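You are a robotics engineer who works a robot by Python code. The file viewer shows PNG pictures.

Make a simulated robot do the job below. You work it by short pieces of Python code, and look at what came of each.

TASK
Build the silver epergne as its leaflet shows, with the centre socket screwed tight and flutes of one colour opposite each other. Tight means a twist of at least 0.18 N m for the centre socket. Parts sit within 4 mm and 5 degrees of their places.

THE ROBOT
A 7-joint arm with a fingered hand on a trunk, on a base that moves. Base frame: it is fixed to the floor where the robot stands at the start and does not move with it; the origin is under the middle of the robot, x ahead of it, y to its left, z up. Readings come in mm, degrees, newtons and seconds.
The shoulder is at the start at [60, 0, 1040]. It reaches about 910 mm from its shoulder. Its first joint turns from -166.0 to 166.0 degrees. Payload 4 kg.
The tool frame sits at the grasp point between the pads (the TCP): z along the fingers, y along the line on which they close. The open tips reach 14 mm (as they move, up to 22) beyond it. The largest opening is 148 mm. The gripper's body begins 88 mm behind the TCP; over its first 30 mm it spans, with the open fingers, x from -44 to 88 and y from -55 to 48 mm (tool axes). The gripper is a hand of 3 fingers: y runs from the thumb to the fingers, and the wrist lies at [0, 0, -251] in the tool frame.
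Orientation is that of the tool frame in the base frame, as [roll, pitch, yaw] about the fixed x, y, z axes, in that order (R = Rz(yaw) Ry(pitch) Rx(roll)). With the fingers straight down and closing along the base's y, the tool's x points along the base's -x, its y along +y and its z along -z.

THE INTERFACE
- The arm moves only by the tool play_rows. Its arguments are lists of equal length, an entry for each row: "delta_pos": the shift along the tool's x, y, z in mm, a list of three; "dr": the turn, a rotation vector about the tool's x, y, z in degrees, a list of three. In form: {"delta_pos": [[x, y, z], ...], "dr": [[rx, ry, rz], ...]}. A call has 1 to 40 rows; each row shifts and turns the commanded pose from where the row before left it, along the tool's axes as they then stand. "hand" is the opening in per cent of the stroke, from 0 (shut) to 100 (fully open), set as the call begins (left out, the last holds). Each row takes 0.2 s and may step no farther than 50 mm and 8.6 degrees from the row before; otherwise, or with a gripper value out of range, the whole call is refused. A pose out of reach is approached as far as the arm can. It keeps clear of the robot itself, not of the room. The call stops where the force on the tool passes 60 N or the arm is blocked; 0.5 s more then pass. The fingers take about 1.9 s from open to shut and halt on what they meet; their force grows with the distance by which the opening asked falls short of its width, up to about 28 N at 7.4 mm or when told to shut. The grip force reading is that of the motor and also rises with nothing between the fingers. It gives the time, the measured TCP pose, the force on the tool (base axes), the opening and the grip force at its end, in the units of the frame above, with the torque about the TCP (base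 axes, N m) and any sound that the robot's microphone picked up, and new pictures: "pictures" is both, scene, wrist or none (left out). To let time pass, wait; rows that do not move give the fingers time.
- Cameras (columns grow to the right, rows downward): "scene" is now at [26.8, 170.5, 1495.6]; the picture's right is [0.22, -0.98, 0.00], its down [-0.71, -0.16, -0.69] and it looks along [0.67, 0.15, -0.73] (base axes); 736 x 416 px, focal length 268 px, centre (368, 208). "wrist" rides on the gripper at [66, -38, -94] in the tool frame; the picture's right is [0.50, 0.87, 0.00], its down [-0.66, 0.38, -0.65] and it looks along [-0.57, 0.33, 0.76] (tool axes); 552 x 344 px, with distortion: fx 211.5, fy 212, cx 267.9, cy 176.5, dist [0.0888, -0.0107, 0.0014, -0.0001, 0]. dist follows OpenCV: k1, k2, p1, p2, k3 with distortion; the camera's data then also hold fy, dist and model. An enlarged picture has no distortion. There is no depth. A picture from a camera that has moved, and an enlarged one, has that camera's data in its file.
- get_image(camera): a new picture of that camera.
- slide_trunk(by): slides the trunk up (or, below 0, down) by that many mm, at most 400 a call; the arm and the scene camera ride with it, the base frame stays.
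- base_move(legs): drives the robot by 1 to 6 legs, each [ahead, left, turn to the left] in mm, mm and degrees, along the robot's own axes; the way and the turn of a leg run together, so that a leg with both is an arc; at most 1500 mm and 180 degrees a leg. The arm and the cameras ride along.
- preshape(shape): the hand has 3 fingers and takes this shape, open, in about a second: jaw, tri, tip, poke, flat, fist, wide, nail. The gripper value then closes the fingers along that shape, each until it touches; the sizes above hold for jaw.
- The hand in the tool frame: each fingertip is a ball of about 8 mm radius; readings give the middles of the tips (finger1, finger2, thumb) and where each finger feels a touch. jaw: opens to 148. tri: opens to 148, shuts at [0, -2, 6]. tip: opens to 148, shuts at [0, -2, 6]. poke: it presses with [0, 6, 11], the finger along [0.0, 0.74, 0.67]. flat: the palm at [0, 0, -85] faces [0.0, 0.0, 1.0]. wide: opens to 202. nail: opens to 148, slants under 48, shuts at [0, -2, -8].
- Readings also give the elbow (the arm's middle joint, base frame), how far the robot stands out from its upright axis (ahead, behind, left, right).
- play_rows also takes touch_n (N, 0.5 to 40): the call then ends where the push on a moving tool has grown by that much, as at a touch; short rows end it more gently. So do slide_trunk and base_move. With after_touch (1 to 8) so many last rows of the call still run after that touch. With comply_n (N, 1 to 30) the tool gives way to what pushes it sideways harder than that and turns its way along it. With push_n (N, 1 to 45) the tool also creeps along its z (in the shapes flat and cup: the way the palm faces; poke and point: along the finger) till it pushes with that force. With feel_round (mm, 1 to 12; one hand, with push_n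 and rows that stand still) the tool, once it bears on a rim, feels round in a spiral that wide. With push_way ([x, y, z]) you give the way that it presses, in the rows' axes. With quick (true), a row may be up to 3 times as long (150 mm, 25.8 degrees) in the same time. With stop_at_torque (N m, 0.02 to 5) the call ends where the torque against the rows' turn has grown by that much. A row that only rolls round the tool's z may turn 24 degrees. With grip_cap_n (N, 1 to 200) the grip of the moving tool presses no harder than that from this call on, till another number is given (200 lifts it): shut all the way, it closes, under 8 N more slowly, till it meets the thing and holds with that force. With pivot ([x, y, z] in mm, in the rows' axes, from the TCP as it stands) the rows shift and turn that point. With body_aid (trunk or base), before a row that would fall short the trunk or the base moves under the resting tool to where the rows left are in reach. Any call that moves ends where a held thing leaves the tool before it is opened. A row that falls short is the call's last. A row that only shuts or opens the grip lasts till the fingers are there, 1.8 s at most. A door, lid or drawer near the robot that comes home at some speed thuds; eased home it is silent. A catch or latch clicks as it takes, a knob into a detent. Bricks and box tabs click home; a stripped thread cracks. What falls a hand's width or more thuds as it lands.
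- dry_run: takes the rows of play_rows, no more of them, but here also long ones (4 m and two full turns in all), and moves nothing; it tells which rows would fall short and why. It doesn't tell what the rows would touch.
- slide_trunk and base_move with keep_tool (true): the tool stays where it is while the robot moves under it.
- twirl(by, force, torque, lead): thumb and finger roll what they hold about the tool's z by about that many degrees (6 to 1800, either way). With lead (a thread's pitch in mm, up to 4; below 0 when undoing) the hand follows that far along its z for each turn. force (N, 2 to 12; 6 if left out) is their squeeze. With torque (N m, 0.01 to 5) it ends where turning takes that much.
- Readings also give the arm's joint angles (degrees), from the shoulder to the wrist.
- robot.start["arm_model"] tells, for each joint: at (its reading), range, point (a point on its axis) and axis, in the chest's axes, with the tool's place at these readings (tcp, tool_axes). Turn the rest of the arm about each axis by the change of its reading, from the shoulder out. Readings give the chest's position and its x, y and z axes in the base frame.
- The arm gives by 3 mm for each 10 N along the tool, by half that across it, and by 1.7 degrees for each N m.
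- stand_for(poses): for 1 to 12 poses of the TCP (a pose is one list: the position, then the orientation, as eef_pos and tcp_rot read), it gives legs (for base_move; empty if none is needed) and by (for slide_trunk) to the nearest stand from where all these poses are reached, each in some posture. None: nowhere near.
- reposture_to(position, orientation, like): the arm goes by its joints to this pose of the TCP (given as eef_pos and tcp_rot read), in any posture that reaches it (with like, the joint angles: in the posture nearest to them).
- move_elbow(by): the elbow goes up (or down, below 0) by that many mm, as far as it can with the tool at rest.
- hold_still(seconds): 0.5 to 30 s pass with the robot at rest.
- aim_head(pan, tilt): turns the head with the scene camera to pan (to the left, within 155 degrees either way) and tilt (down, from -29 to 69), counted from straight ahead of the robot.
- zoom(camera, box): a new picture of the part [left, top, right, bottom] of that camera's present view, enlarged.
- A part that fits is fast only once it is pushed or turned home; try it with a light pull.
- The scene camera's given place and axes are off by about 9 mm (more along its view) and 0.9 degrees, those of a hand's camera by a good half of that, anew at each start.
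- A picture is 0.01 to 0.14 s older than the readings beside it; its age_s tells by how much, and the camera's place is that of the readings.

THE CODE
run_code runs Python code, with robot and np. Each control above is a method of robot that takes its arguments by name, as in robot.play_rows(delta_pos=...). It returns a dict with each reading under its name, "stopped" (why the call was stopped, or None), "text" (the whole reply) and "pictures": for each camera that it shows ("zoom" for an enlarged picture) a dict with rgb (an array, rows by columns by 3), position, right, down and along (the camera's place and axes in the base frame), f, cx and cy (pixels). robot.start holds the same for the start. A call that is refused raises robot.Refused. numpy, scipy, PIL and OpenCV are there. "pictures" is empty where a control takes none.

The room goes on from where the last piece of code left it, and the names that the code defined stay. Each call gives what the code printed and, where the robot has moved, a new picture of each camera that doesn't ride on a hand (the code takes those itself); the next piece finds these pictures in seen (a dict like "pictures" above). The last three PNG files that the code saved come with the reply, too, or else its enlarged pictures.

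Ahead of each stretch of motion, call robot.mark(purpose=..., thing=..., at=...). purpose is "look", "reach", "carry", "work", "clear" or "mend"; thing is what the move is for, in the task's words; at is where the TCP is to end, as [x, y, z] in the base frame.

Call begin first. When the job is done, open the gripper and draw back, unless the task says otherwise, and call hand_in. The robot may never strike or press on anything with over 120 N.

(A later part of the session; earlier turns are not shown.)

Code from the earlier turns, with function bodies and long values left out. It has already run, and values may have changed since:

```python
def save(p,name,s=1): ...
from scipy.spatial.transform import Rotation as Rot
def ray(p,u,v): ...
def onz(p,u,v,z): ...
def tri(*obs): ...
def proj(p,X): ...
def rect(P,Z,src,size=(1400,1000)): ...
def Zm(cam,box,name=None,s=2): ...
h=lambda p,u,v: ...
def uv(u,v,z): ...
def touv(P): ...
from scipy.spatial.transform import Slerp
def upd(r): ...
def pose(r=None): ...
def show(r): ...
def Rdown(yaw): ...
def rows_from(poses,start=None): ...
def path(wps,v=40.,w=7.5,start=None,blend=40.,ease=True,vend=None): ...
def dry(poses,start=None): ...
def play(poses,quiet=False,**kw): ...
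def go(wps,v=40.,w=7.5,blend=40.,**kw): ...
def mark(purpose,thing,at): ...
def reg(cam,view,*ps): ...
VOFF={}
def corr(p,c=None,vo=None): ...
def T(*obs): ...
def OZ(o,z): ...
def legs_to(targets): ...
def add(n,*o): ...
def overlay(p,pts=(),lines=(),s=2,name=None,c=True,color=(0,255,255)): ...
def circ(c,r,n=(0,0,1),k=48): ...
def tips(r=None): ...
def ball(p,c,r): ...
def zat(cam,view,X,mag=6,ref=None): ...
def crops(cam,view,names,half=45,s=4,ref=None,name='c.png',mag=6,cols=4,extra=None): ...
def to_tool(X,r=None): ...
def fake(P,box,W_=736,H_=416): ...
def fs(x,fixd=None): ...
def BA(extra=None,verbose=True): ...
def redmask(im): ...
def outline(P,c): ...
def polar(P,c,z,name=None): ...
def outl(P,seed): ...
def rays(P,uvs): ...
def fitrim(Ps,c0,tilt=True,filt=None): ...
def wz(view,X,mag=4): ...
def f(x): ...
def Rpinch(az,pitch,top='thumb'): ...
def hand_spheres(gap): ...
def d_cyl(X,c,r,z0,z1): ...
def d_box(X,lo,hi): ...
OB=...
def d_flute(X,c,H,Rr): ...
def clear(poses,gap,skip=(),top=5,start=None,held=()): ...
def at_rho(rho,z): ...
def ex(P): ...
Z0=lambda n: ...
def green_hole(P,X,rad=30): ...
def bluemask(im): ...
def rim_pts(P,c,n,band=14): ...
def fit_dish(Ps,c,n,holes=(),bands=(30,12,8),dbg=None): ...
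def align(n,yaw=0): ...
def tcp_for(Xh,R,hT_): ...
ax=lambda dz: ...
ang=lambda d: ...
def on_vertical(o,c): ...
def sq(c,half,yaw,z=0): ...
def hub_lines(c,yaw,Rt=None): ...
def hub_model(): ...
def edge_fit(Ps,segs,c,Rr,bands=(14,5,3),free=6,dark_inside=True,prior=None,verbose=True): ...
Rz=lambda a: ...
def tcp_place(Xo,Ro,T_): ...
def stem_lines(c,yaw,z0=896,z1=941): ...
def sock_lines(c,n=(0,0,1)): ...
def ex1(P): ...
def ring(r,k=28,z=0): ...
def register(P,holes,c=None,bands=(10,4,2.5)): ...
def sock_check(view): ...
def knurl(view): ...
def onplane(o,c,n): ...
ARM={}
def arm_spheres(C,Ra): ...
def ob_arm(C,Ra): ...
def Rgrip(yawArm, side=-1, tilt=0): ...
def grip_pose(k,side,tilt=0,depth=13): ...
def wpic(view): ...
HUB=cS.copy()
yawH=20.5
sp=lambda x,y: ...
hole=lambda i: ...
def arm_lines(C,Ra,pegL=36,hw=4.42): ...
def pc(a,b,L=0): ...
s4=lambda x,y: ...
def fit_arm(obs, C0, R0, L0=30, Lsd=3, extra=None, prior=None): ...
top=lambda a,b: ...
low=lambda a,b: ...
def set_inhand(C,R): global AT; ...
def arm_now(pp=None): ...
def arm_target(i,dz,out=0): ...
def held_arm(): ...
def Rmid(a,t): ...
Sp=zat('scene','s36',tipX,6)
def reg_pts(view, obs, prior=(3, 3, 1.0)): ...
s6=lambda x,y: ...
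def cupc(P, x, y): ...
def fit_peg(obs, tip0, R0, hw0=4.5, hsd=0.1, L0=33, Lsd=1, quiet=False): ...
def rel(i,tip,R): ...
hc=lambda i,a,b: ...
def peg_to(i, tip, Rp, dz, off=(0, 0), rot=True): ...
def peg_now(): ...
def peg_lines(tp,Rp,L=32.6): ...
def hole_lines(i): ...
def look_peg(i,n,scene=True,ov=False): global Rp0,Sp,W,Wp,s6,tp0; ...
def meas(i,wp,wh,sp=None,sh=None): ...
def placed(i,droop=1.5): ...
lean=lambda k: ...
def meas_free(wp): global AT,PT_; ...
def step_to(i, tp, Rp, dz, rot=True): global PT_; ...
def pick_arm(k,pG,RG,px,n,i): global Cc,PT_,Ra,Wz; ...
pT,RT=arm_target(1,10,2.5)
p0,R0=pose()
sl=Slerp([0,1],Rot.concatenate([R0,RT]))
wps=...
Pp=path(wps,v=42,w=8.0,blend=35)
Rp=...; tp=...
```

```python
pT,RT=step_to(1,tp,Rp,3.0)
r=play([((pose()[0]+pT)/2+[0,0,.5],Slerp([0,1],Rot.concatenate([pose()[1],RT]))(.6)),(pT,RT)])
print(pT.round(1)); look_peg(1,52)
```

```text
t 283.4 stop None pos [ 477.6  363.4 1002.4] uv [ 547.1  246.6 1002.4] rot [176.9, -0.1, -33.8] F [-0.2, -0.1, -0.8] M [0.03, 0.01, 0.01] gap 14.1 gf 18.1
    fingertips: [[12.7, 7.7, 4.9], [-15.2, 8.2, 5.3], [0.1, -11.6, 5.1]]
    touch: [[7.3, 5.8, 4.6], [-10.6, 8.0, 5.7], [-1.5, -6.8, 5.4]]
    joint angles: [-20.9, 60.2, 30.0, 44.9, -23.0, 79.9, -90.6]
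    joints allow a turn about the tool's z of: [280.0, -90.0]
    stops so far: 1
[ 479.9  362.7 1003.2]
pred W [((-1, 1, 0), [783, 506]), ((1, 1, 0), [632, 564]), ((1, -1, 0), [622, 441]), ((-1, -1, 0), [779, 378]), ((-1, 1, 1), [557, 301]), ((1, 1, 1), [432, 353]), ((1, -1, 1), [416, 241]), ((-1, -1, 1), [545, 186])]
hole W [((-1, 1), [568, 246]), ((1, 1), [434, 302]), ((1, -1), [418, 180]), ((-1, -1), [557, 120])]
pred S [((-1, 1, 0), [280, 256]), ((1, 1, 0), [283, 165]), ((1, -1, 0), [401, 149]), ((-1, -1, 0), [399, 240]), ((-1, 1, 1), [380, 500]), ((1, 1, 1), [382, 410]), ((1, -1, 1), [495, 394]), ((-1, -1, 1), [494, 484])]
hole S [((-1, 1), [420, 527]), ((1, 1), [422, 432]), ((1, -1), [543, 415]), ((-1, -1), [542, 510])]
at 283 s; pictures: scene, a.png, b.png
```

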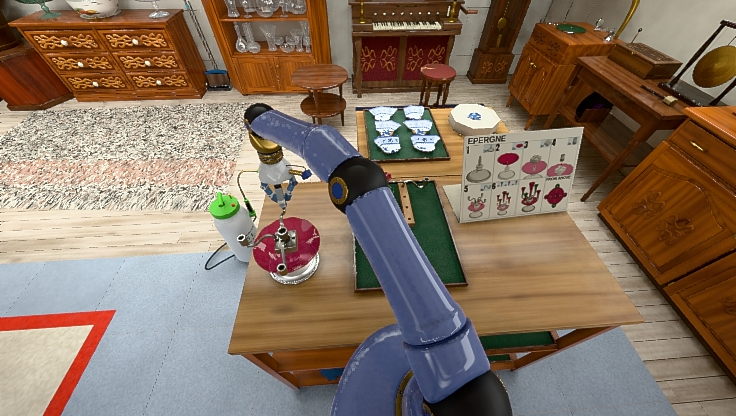

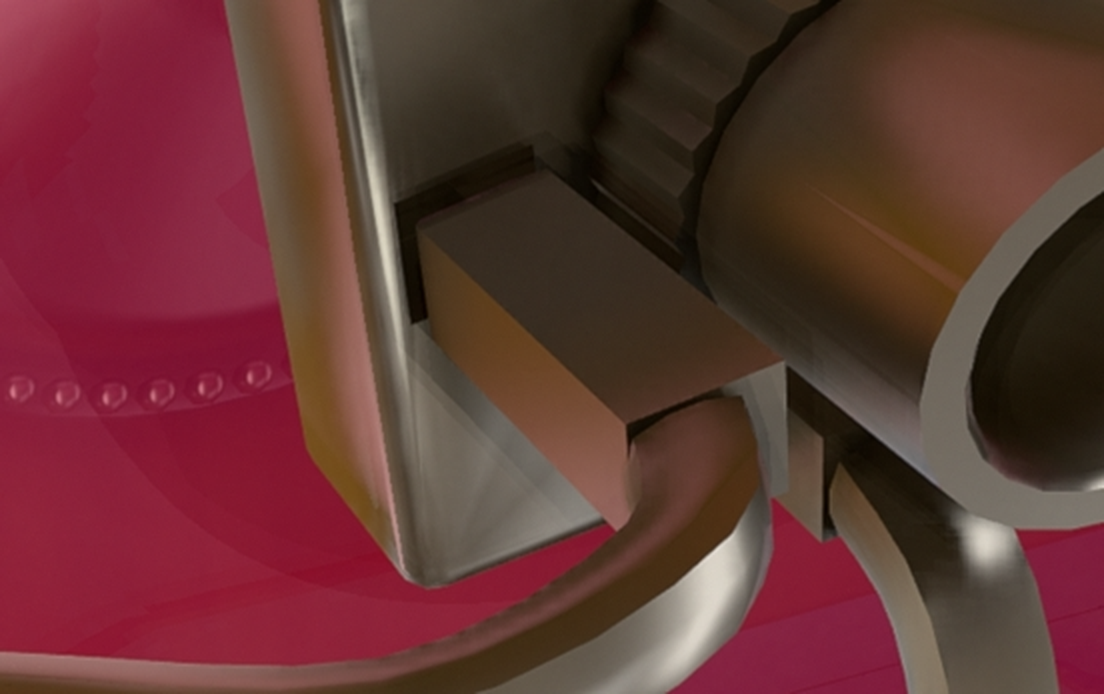

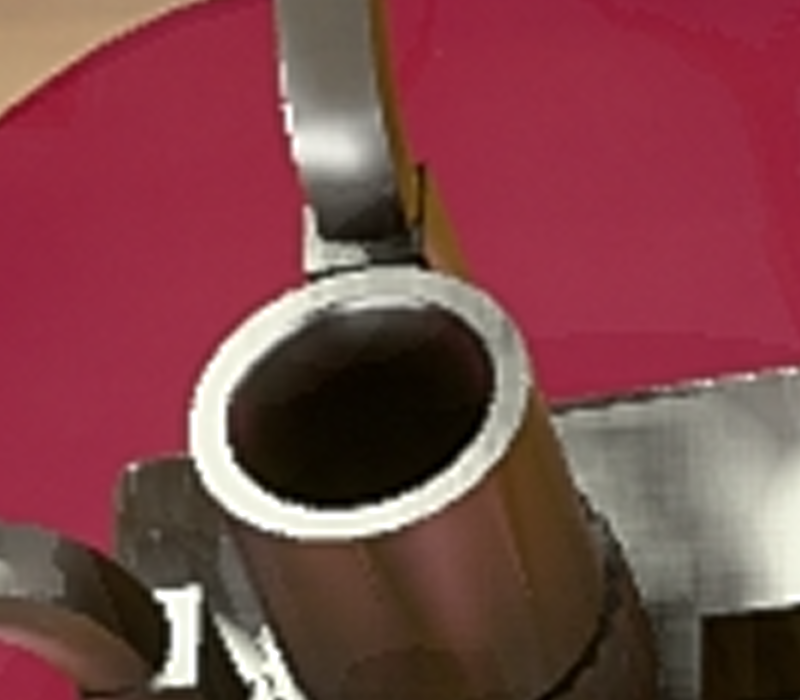

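```python
register(Sp,[1])
tp,Rp=meas(1,{(-1,1,0):(788,492),(1,-1,0):(626,426),(-1,-1,0):(785,360),(1,1,1):(434,341),(1,-1,1):(418,228),(-1,-1,1):(550,170)},{(1,-1):(395,204),(-1,-1):(532,143),(1,1):(411,325)},{(-1,1,0):(305,273),(-1,-1,0):(424,254),(1,-1,0):(424,162)})
```

```text
s52 view offset uv [0.06, 0.3, -0.17]
w52 off uv [ 1.1 -1.6 -0.1] res [-0.4 -0.2 -0.   0.7  0.4 -0.6]
hw 4.45 L 32.57 sd [0.14, 0.17, 0.28, 0.26, 0.24, 0.5, 0.01, 0.2]
res [0.3, -0.4, 0.0, -0.3, -0.2, 0.8, 0.3, -0.3, 0.2, -0.3, -0.6, 0.6, 0.0, -0.4, -0.1, 0.1, 0.2, 0.2]
tip in hole frame [-0.4, 0.92, 2.31] rpy [-0.01, -0.21, 0.21]
at 283 s; pictures: none, as the robot has not moved
```

```python
pT,RT=step_to(1,tp,Rp,2.1,rot=False)
r=play([(pT,RT)]+[(pT+[0,0,-d],RT) for d in(1,2.5,4.5,7)],touch_n=2.5)
look_peg(1,53,scene=False)
```

```text
t 284.9 stop None pos [479.  361.9 994.5] uv [548.1 244.9 994.5] rot [176.9, -0.1, -33.8] F [-0.8, -0.2, -1.3] M [0.05, -0.01, -0.02] gap 14.4 gf 17.9
    fingertips: [[12.7, 7.7, 4.9], [-15.2, 8.2, 5.3], [0.1, -12.1, 4.3]]
    touch: [[7.6, 6.2, 4.9], [-10.9, 5.4, 5.3], [-0.5, -7.2, 4.8]]
    joint angles: [-20.6, 60.4, 29.9, 46.1, -23.1, 78.6, -90.4]
    joints allow a turn about the tool's z of: [280.0, -90.0]
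    stops so far: 1
pred W [((-1, 1, 0), [786, 508]), ((1, 1, 0), [634, 566]), ((1, -1, 0), [624, 443]), ((-1, -1, 0), [782, 379]), ((-1, 1, 1), [556, 302]), ((1, 1, 1), [431, 355]), ((1, -1, 1), [415, 243]), ((-1, -1, 1), [544, 187])]
hole W [((-1, 1), [585, 325]), ((1, 1), [447, 381]), ((1, -1), [431, 259]), ((-1, -1), [574, 198])]
at 285 s; pictures: scene, a.png
```

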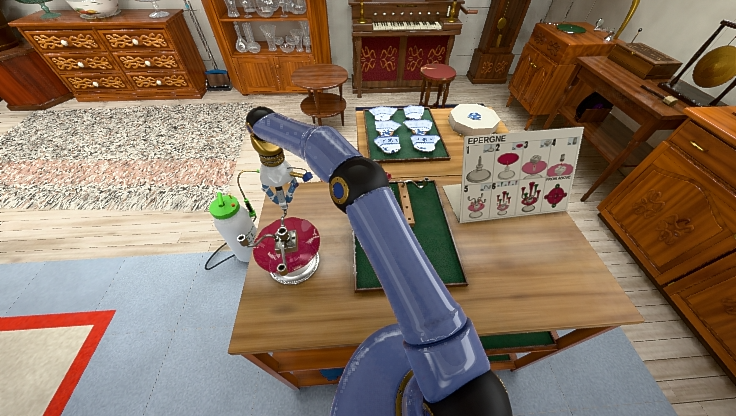

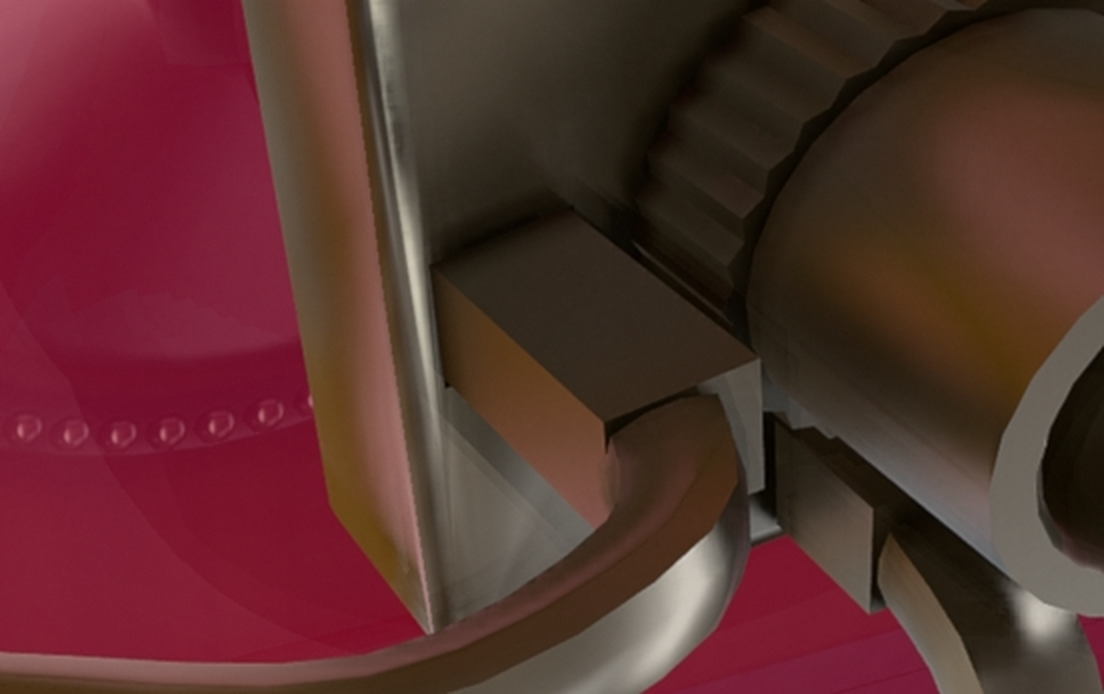

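```python
p,R=pose()
r=play([(p+[0,0,-d],R) for d in(2.5,6,9.5,12.5,14.5,15.8,16.4,16.4)],touch_n=5.0)
print('peg end rel hub top',peg_now()[0][2]-HUB[2])
look_peg(1,54,scene=False)
OB['armP1']=ob_arm(*placed(1))
p0,R0=pose()
for tilt in(10,12,14,16):
    pG,RG=grip_pose(1,-1,tilt); sl=Slerp([0,1],Rot.concatenate([R0,RG]))
    wps=[(p0+[0,0,65],R0),(uv(780,225,1065),sl(.55)),(uv(960,300,1020),sl(.95)),(pG+[0,0,60]+uv(0,-8,0),RG),(pG+[0,0,28],RG),(pG,RG),(pG+[0,0,36],RG)]
    Pp=path(wps,v=45,w=8,blend=30); print(tilt,len(Pp),dry(Pp)[:250]); clear(Pp,37,top=6)
```

```text
t 287.0 stop None pos [480.4 363.5 978.8] uv [549.9 246.1 978.8] rot [176.9, -0.1, -33.8] F [-0.2, 1.7, 1.1] M [0.02, -0.01, -0.04] gap 14.3 gf 18.3
    fingertips: [[11.7, 7.0, 5.7], [-15.2, 8.2, 5.3], [0.1, -12.1, 4.3]]
    touch: [[6.8, 5.4, 4.8], [-11.1, 5.9, 4.8], [-0.9, -6.4, 5.6]]
    joint angles: [-20.5, 61.3, 29.6, 47.3, -23.3, 76.6, -90.3]
    joints allow a turn about the tool's z of: [280.0, -90.0]
    stops so far: 1
peg end rel hub top -21.233932680133194
pred W [((-1, 1, 0), [789, 507]), ((1, 1, 0), [635, 567]), ((1, -1, 0), [625, 440]), ((-1, -1, 0), [786, 375]), ((-1, 1, 1), [556, 303]), ((1, 1, 1), [429, 356]), ((1, -1, 1), [413, 242]), ((-1, -1, 1), [544, 185])]
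hole W [((-1, 1), [711, 439]), ((1, 1), [558, 499]), ((1, -1), [545, 369]), ((-1, -1), [704, 304])]
10 22 would fall short: row 19 (row 19: the arm is stretched; short by 4.0 mm and 0.0 degrees; no clear posture reaches the last pose from here; it does with the base 100.0 mm ahead and 0.0 to the left; it does with the tool turned by [15.0, 0.0, -1.0] deg
clear [((4.7, 'f2', 1), 'armP1'), ((5.7, 'f2', 20), 'arm1'), ((18.8, 'palm', 20), 'leaflet'), ((39.9, 'th', 20), 'trayfloor'), ((43.1, 'f1', 20), 'rackA'), ((43.7, 'th', 20), 'trayF')]
12 22 every row is in reach
fingertips at the last pose, as now bent (base frame): [[894.0, 647.0, 909.0], [912.0, 667.0, 912.0], [915.0, 642.0, 907.0]]
clear [((4.7, 'f2', 1), 'armP1'), ((5.6, 'f2', 20), 'arm1'), ((18.6, 'palm', 20), 'leaflet'), ((39.1, 'th', 20), 'trayfloor'), ((43.1, 'f1', 20), 'rackA'), ((43.1, 'th', 20), 'trayF')]
14 22 every row is in reach
fingertips at the last pose, as now bent (base frame): [[894.0, 647.0, 909.0], [912.0, 667.0, 913.0], [916.0, 642.0, 907.0]]
clear [((4.7, 'f2', 1), 'armP1'), ((5.4, 'f2', 20), 'arm1'), ((18.5, 'palm', 20), 'leaflet'), ((38.3, 'th', 20), 'trayfloor'), ((42.6, 'th', 20), 'trayF'), ((43.1, 'f1', 20), 'rackA')]
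16 22 every row is in reach
fingertips at the last pose, as now bent (base frame): [[894.0, 647.0, 909.0], [912.0, 667.0, 914.0], [916.0, 642.0, 907.0]]
clear [((4.7, 'f2', 1), 'armP1'), ((5.3, 'f2', 20), 'arm1'), ((18.3, 'palm', 20), 'leaflet'), ((37.6, 'th', 20), 'trayfloor'), ((42.0, 'th', 20), 'trayF'), ((43.1, 'f1', 20), 'rackA')]
at 287 s; pictures: scene, a.png
```

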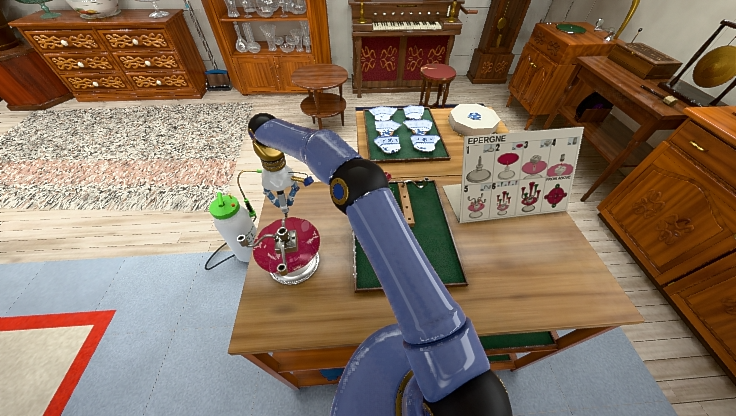

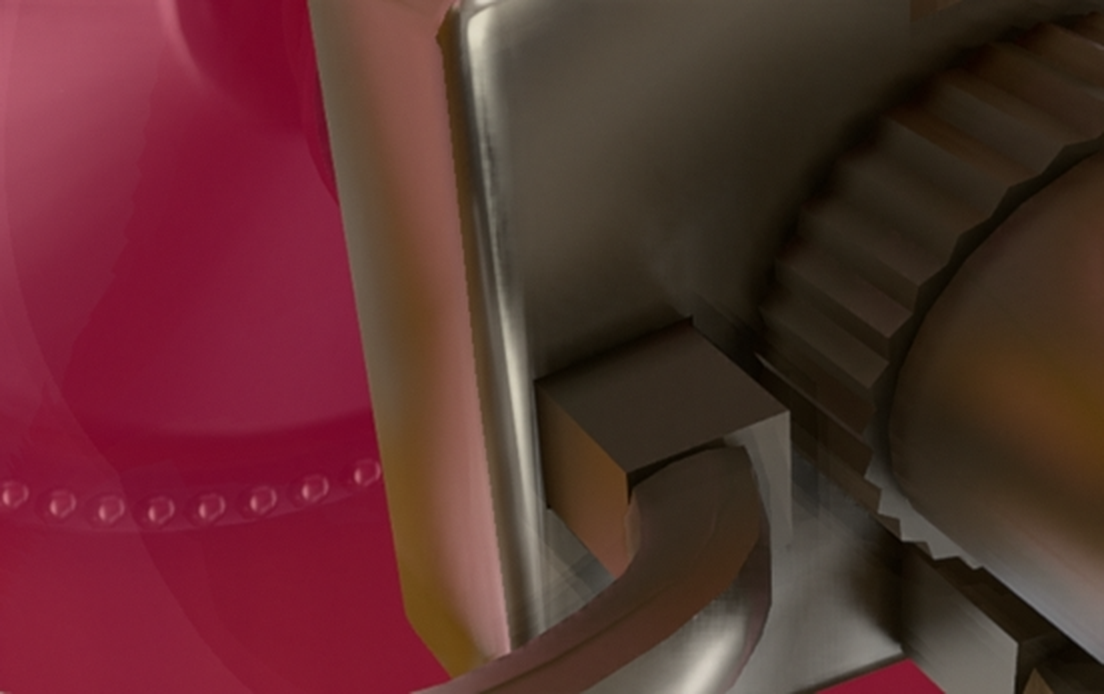

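```python
pG,RG=grip_pose(1,-1,14,depth=14); sl=Slerp([0,1],Rot.concatenate([R0,RG]))
mark('clear','arm',p0+[0,0,60])
r=upd(robot.play_rows(**Z0(2),hand=25)); print(r['finger_gap'],r['wrist_force'])
p0,R0=pose()
wps=[(p0+[0,0,68],R0),(uv(780,225,1065),sl(.55)),(uv(960,300,1020),sl(.95)),(pG+[0,0,62]+uv(0,-8,0),RG),(pG+[0,0,30],RG)]
mark('reach','arm',pG)
r=play(path(wps,v=45,w=8,blend=30))
W=wpic('w55'); Wz=zat('wrist','w55',ARM[1][0]+Rz(14).apply([-35,0,-10]),1.8,W)
overlay(Wz,lines=sum([arm_lines(ARM[k][0],lean(k),16) for k in(1,)],[]),s=2,name='a.png')
Sh=zat('scene','s55',HUB+Rz(yawH).apply([-30,10,20]),4); overlay(Sh,lines=sum([arm_lines(*placed(i),13) for i in(1,2,3)],[])+hub_lines(HUB,yawH),s=2,name='b.png')
```

```text
37.0 [0.5, -0.2, 0.1]
t 292.9 stop None pos [907.5 649.3 908.6] uv [1030.3  428.5  908.6] rot [168.1, 6.7, -136.9] F [0.3, -0.2, -0.7] M [0.01, -0.02, 0.0] gap 37.3 gf 0.0
    fingertips: [[23.1, 12.9, 5.5], [-23.3, 13.9, 5.7], [0.1, -26.0, 6.1]]
    joint angles: [14.7, 72.4, 6.6, 33.9, -3.6, 60.5, -41.6]
    joints allow a turn about the tool's z of: [220.0, -140.0]
    stops so far: 1
at 293 s; pictures: scene, a.png, b.png
```

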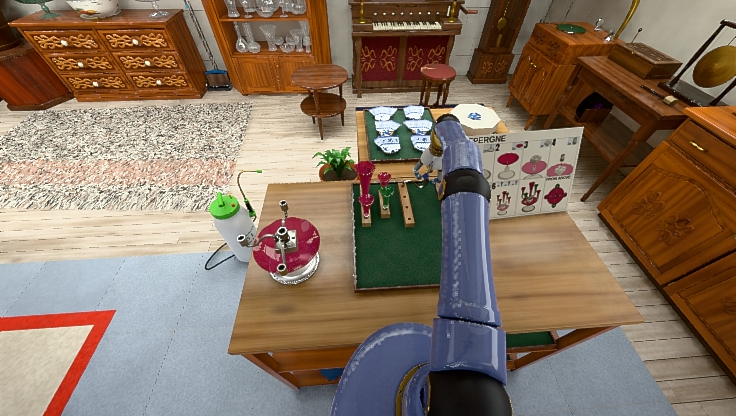

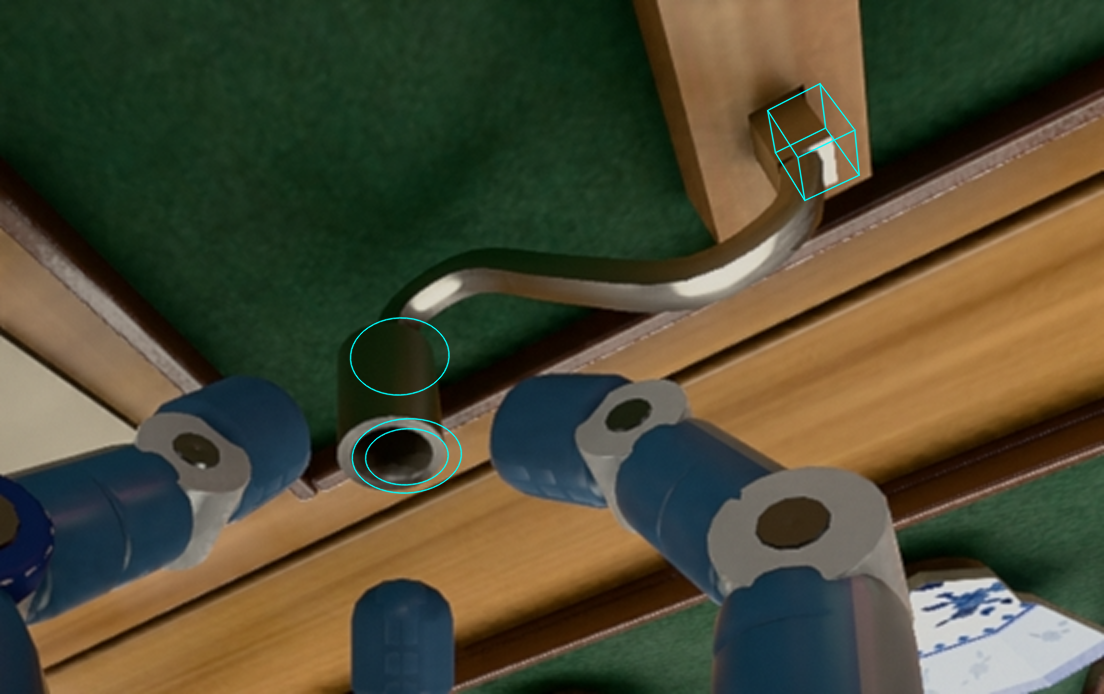

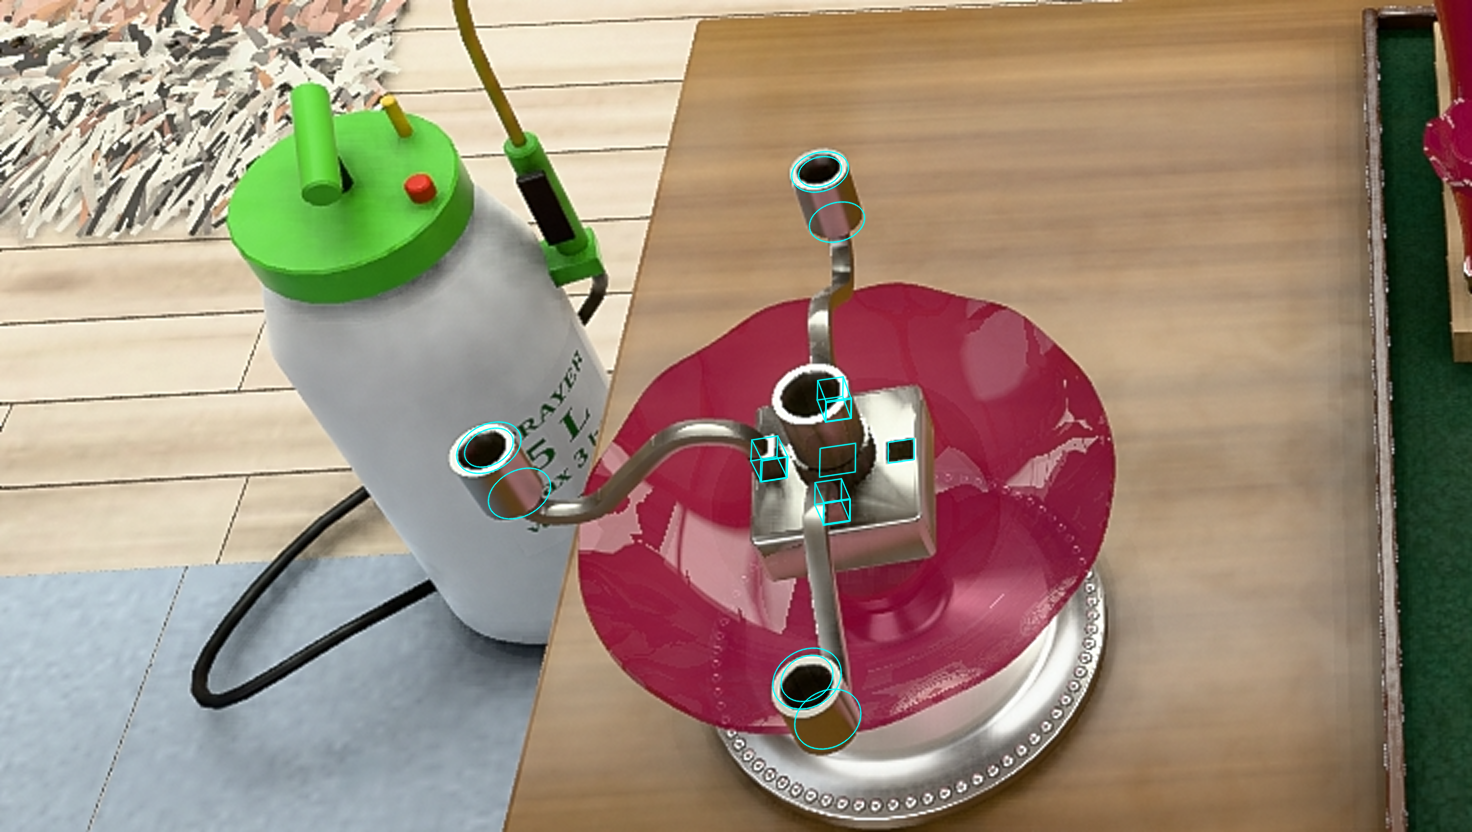

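```python
C1=ARM[1][0];R1=lean(1)
reg_pts('w55',[(*h(Wz,393,454),.7,C1),(*h(Wz,779,162),1,C1+R1.apply(pc(1,-1))),(*h(Wz,835,136),1,C1+R1.apply(pc(-1,-1))),(*h(Wz,838,182),1,C1+R1.apply(pc(-1,1)))],prior=(2.5,2.5,1.5))
VO55=VOFF.pop('w55')[:3]
print(touv(OZ(h(Wz,393,454),C1[2])-C1))
```

```text
w55 off uv [-2.6 -0.3  1.9] res [ 1.2  2.2 -0.6 -0.3 -0.9 -0.7  0.2 -1.6]
[ 1.6 -2.3  0. ]
at 293 s; pictures: none, as the robot has not moved
```

```python
d=uv(2.0,-0.6,-1.2)
r=play(path([(pG+d,RG)],v=6),touch_n=4,quiet=True); print(r['stopped'],touv(pose()[0]-pG-d).round(1))
if not r['stopped']:
    r=upd(robot.play_rows(**Z0(5),hand=0,grip_cap_n=18)); show(r)
W=wpic('w56'); Wz=zat('wrist','w56',ARM[1][0]+Rz(14).apply([-35,0,-10]),1.8,W)
overlay(Wz,lines=sum([arm_lines(ARM[k][0],lean(k),16) for k in(1,)],[]),s=2,name='a.png')
```

```text
None [-0.2 -0.4 -1.7]
t 297.5 stop None pos [909.5 650.6 874.5] uv [1032.5  429.3  874.5] rot [167.7, 6.9, -136.8] F [-1.1, -1.9, -0.9] M [-0.03, 0.07, 0.05] gap 16.4 gf 18.3
    mean force: [-0.87, -0.52, -0.02]
    fingertips: [[13.2, 6.3, 5.2], [-14.9, 8.6, 5.1], [0.2, -11.6, 4.8]]
    touch: [[8.3, 5.7, 5.8], [-11.9, 4.9, 3.8], [-1.1, -7.3, 4.5]]
    joint angles: [15.0, 75.2, 6.7, 34.4, -3.6, 56.8, -42.1]
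    joints allow a turn about the tool's z of: [230.0, -140.0]
    stops so far: 1
at 298 s; pictures: scene, a.png
```

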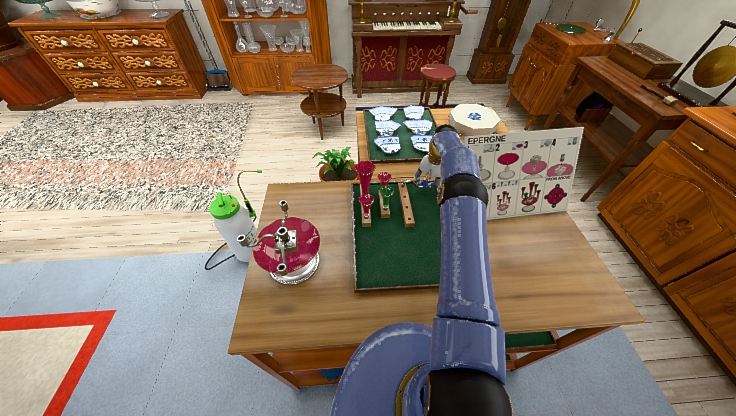

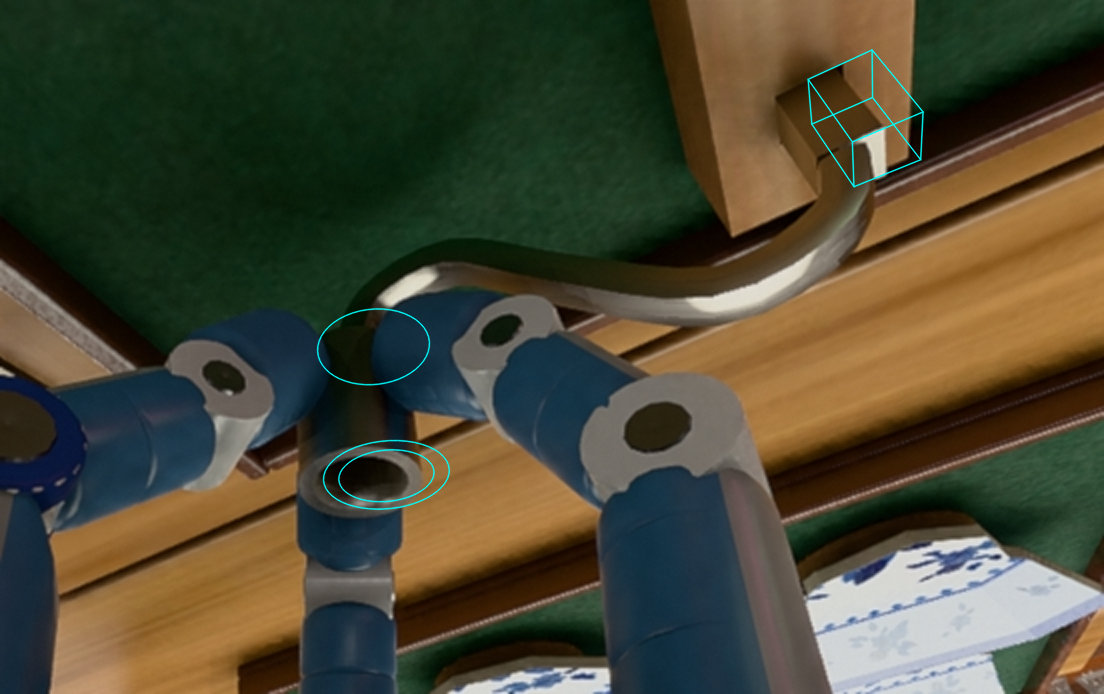

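```python
p,R=pose(); set_inhand(ARM[1][0]+uv(3.5,1,-1.5),Rz(ARM[1][1]))
mark('carry','arm',arm_target(0,-19.5)[0])
r=play([(p+[0,0,d],R) for d in(2,6,11,16,21,26,31,36,39)],touch_n=6)
Cc,Ra=arm_now(); PT_=(pose()[1].inv().apply(Cc+Ra.apply(pc(0,0,32.6))-pose()[0]),pose()[1].inv()*Ra)
look_peg(0,57,scene=False)
Wz=zat('wrist','w57',Cc+Rz(14).apply([-35,0,-10]),1.8,W); overlay(Wz,lines=arm_lines(Cc,Ra,32.6),s=2,name='b.png')
```

```text
in hand [-3.9  3.6 -7.9]
t 299.8 stop None pos [909.6 650.9 912.9] uv [1032.7  429.6  912.9] rot [167.6, 6.9, -136.9] F [-0.4, 0.1, -1.4] M [-0.01, -0.02, 0.01] gap 16.2 gf 18.4
    fingertips: [[12.7, 8.2, 5.8], [-15.6, 8.2, 5.6], [0.2, -11.6, 4.8]]
    touch: [[7.6, 7.3, 5.9], [-12.2, 5.7, 3.0], [-0.9, -6.8, 4.9]]
    joint angles: [14.9, 71.7, 6.6, 34.6, -3.6, 60.0, -41.8]
    joints allow a turn about the tool's z of: [220.0, -140.0]
    stops so far: 1
pred W [((-1, 1, 0), [801, 551]), ((1, 1, 0), [634, 628]), ((1, -1, 0), [620, 510]), ((-1, -1, 0), [795, 426]), ((-1, 1, 1), [557, 257]), ((1, 1, 1), [418, 329]), ((1, -1, 1), [395, 214]), ((-1, -1, 1), [540, 135])]
hole W [((-1, 1), [-2946, 3863]), ((1, 1), [-2915, 3866]), ((1, -1), [-2802, 3835]), ((-1, -1), [-2833, 3831])]
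at 300 s; pictures: scene, a.png, b.png
```

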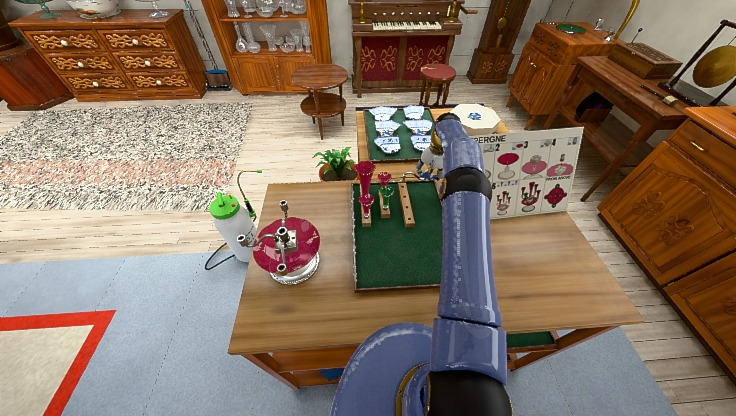

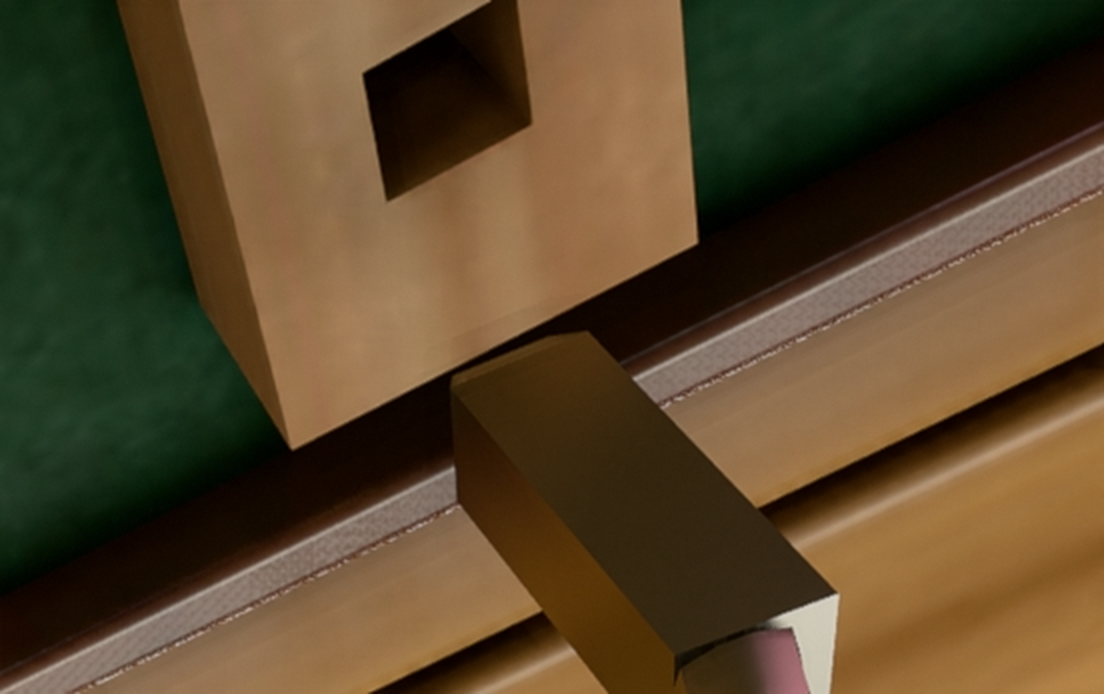

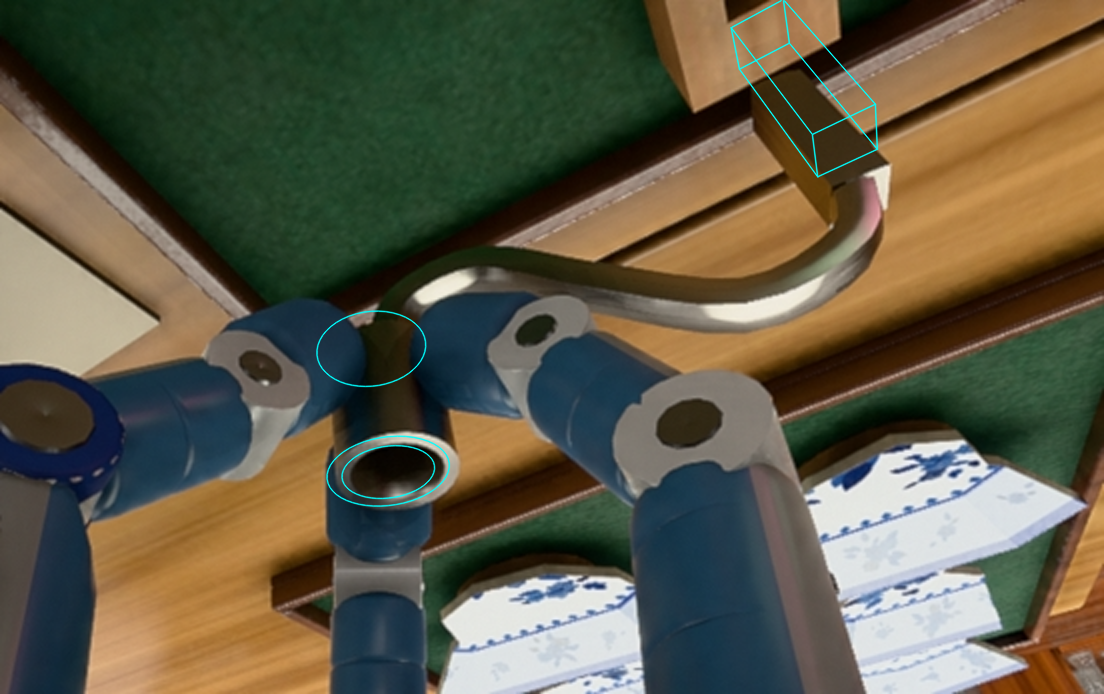

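```python
tp,Rp=meas_free({(1,-1,0):(675,657),(-1,-1,0):(838,593),(1,1,1):(458,502),(1,-1,1):(452,388),(-1,-1,1):(588,332)})
overlay(Wz,lines=arm_lines(*arm_now(),32.6),s=2,name='b.png')
OB.pop('arm1',None)
pT,RT=arm_target(0,12,2.5); p0,R0=pose(); sl=Slerp([0,1],Rot.concatenate([R0,RT])); print(touv(pT),RT.as_euler('xyz',degrees=True))
wps=[(p0+[0,0,45]+uv(0,-45,0),R0),(uv(1000,245,1020),sl(.3)),(uv(850,175,1045),sl(.7)),(pT+[0,0,36]+Rz(yawH).apply([14,0,0]),RT),(pT,RT)]
Pp=path(wps,v=42,w=8.0,blend=40); print(len(Pp),dry(Pp)); clear(Pp,17,held=held_arm(),top=8)
print(dry(Pp+[(arm_target(0,-21)[0],RT)]))
clear([(arm_target(0,-21)[0],RT)],37,start=(pT,RT))
```

```text
hw 4.44 L 32.6 sd [0.5, 0.8, 1.04, 0.39, 0.36, 0.69, 0.0, 0.1]
res [-0.2, -0.5, 0.3, 0.5, 0.3, -0.4, -0.4, 0.4, 0.0, -0.0]
peg end [949.9 446.2 865.5] rpy [ 4.1 -0.5  7. ] TCP in arm frame [84.5 -4.4 47.1]
in hand [-2.6  5.7 -9.2]
[ 668.4  148.5 1008. ] [ 170.7    4.1 -123.1]
16 every row is in reach
fingertips at the last pose, as now bent (base frame): [[604.0, 290.0, 1001.0], [619.0, 313.0, 1004.0], [627.0, 289.0, 999.0]]
clear [((4.3, 'peg', 16), 'sock'), ((10.5, 'peg', 16), 'hub'), ((11.2, 'peg', 16), 'stem'), ((19.3, 'peg', 16), 'armP1'), ((19.3, 'peg', 16), 'armP3'), ((19.4, 'peg', 1), 'rackA'), ((21.6, 'palm', 1), 'leaflet'), ((31.4, 'peg', 16), 'armP2')]
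every row is in reach
fingertips at the last pose, as now bent (base frame): [[601.0, 289.0, 968.0], [617.0, 312.0, 971.0], [625.0, 288.0, 966.0]]
clear [((34.1, 'f1', 1), 'dish'), ((38.9, 'f1', 1), 'sock'), ((39.9, 'f1', 1), 'hub'), ((48.6, 'f1', 1), 'armP3'), ((58.3, 'f1', 1), 'stem')]
at 300 s; pictures: scene, b.png
```

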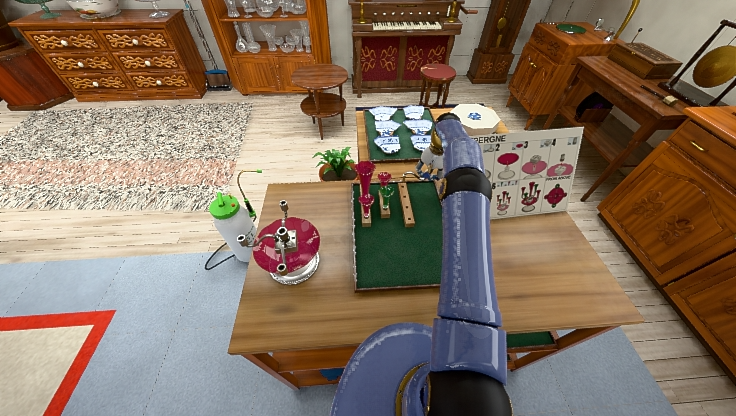

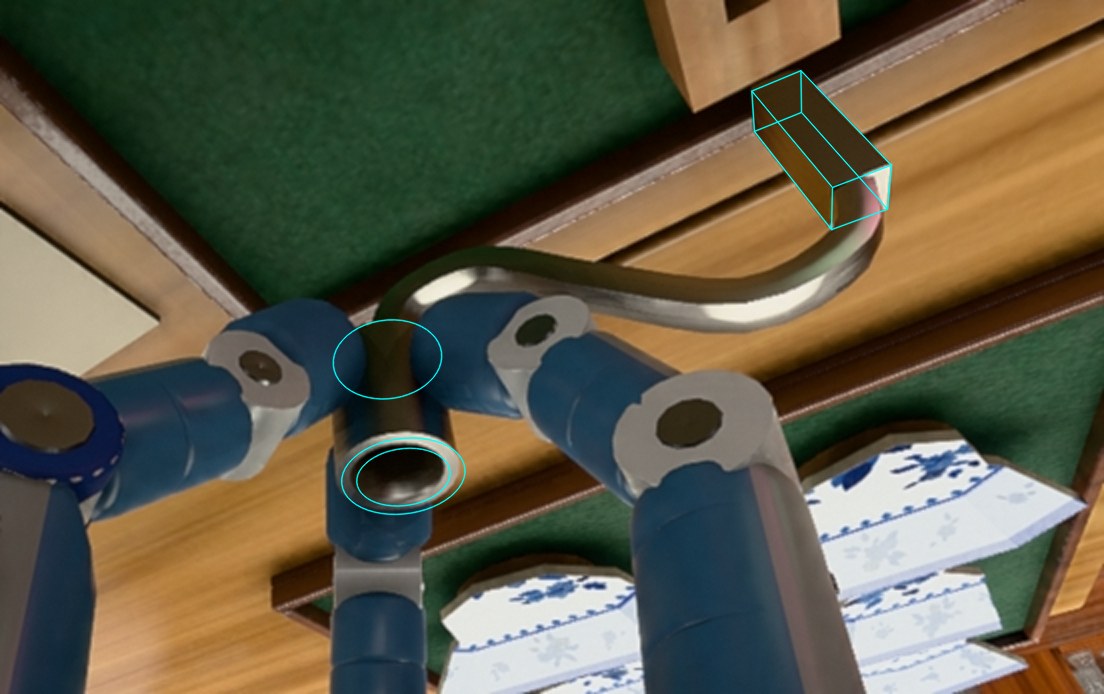

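```python
r=play(Pp)
look_peg(0,58)
```

```text
t 303.5 stop None pos [ 616.3  293.7 1005.5] uv [ 666.6  147.5 1005.5] rot [170.9, 4.3, -123.0] F [0.3, -0.6, -0.9] M [0.01, -0.03, 0.03] gap 16.2 gf 17.9
    fingertips: [[12.7, 8.2, 5.8], [-15.1, 9.7, 5.0], [-0.3, -10.6, 3.8]]
    touch: [[7.4, 7.3, 6.1], [-11.4, 7.2, 4.6], [-0.9, -6.2, 5.4]]
    joint angles: [-15.4, 24.0, 16.8, 107.0, -13.7, 40.8, -3.1]
    joints allow a turn about the tool's z of: [230.0, -210.0]
    stops so far: 1
pred W [((-1, 1, 0), [786, 542]), ((1, 1, 0), [632, 600]), ((1, -1, 0), [633, 482]), ((-1, -1, 0), [796, 419]), ((-1, 1, 1), [550, 279]), ((1, 1, 1), [419, 332]), ((1, -1, 1), [411, 219]), ((-1, -1, 1), [547, 162])]
hole W [((-1, 1), [512, 227]), ((1, 1), [380, 281]), ((1, -1), [370, 163]), ((-1, -1), [509, 104])]
pred S [((-1, 1, 0), [284, 162]), ((1, 1, 0), [404, 145]), ((1, -1, 0), [404, 239]), ((-1, -1, 0), [284, 256]), ((-1, 1, 1), [377, 409]), ((1, 1, 1), [492, 392]), ((1, -1, 1), [493, 485]), ((-1, -1, 1), [377, 502])]
hole S [((-1, 1), [386, 465]), ((1, 1), [508, 447]), ((1, -1), [509, 545]), ((-1, -1), [386, 563])]
at 303 s; pictures: scene, a.png, b.png
```

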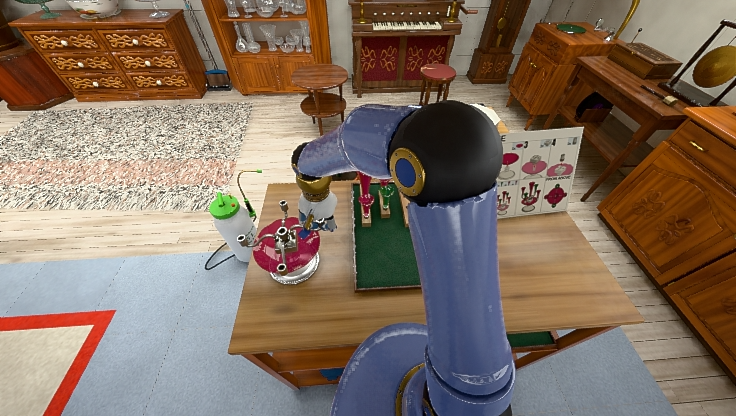

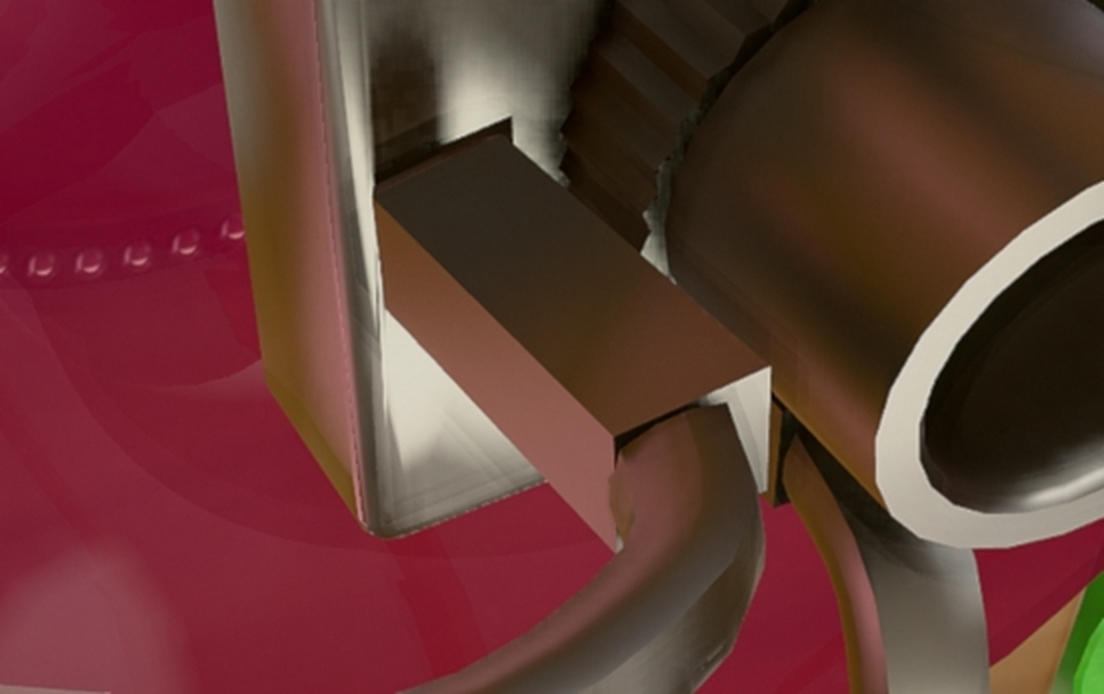

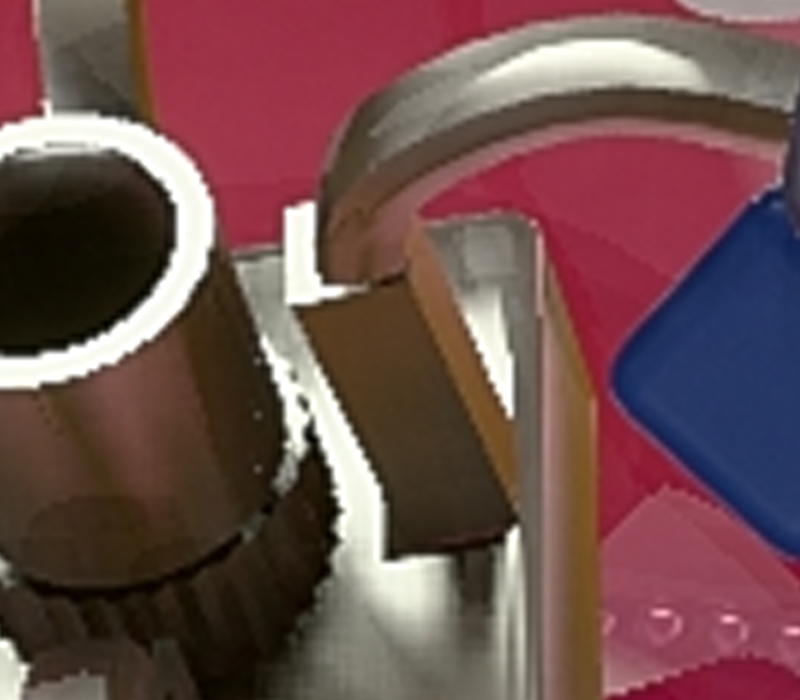

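```python
tp,Rp=meas(0,{(-1,1,0):(767,488),(1,-1,0):(615,437),(-1,-1,0):(771,366),(1,1,1):(386,308),(1,-1,1):(376,199),(-1,-1,1):(505,135)},{(1,-1):(373,175),(-1,-1):(512,116)},{(-1,1,0):(285,208),(-1,-1,0):(289,304),(1,-1,0):(408,279),(1,-1,1):(517,522)},{(-1,-1):(386,560)})
im=overlay(Sp,lines=peg_lines(tp,Rp)+hole_lines(0),s=6); o=s6(0,0); x0,y0=int(o[1]*6),int(o[2]*6); save(im[y0:y0+700,x0:x0+800],'b.png',1)
```

```text
w58 off uv [ 0.3 -0.9 -0. ] res [ 0.2 -0.2 -0.2  0.2]
s58 off uv [ 0.1 -0.3 -0. ] res [0.  0.1]
hw 4.44 L 32.57 sd [0.36, 0.33, 0.62, 0.29, 0.33, 0.51, 0.01, 0.19]
res [-0.0, 0.3, 0.2, -0.3, -0.1, 0.4, 0.9, 0.1, -0.6, -0.6, -0.3, 0.1, 0.1, 0.5, -0.2, 0.1, -0.3, 0.4, 0.1, -0.6]
tip in hole frame [1.77, -1.86, 4.65] rpy [0.13, -3.36, 1.69]
at 303 s; pictures: b.png
```

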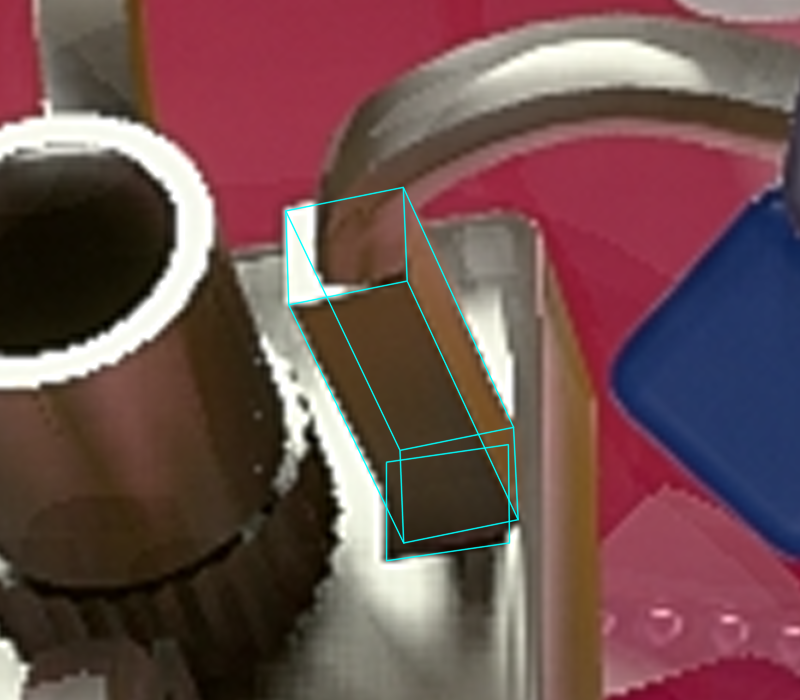

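```python
pT,RT=step_to(0,tp,Rp,3.5)
r=play([((pose()[0]+pT)/2+[0,0,.5],Slerp([0,1],Rot.concatenate([pose()[1],RT]))(.5)),(pT,RT)])
print(pT.round(1)); look_peg(0,59)
```

```text
t 304.1 stop None pos [ 618.3  293.2 1000.1] uv [ 668.4  146.6 1000.1] rot [169.0, 1.7, -125.1] F [-0.5, -0.9, -0.6] M [0.02, -0.05, 0.0] gap 16.0 gf 18.1
    fingertips: [[12.3, 7.3, 6.3], [-15.0, 10.3, 5.2], [-0.5, -11.6, 4.6]]
    touch: [[7.1, 5.9, 6.1], [-11.0, 6.6, 5.1], [-1.2, -6.2, 4.1]]
    joint angles: [-12.7, 23.8, 17.8, 108.9, -10.6, 37.4, -4.7]
    joints allow a turn about the tool's z of: [240.0, -210.0]
    stops so far: 1
[617.4 293.6 999.4]
pred W [((-1, 1, 0), [797, 521]), ((1, 1, 0), [649, 586]), ((1, -1, 0), [646, 468]), ((-1, -1, 0), [802, 398]), ((-1, 1, 1), [540, 283]), ((1, 1, 1), [416, 342]), ((1, -1, 1), [403, 231]), ((-1, -1, 1), [533, 168])]
hole W [((-1, 1), [528, 243]), ((1, 1), [397, 306]), ((1, -1), [382, 188]), ((-1, -1), [519, 120])]
pred S [((-1, 1, 0), [287, 165]), ((1, 1, 0), [406, 148]), ((1, -1, 0), [406, 242]), ((-1, -1, 0), [286, 259]), ((-1, 1, 1), [377, 408]), ((1, 1, 1), [492, 392]), ((1, -1, 1), [493, 485]), ((-1, -1, 1), [377, 501])]
hole S [((-1, 1), [374, 446]), ((1, 1), [496, 429]), ((1, -1), [498, 527]), ((-1, -1), [375, 545])]
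at 304 s; pictures: scene, a.png, b.png
```

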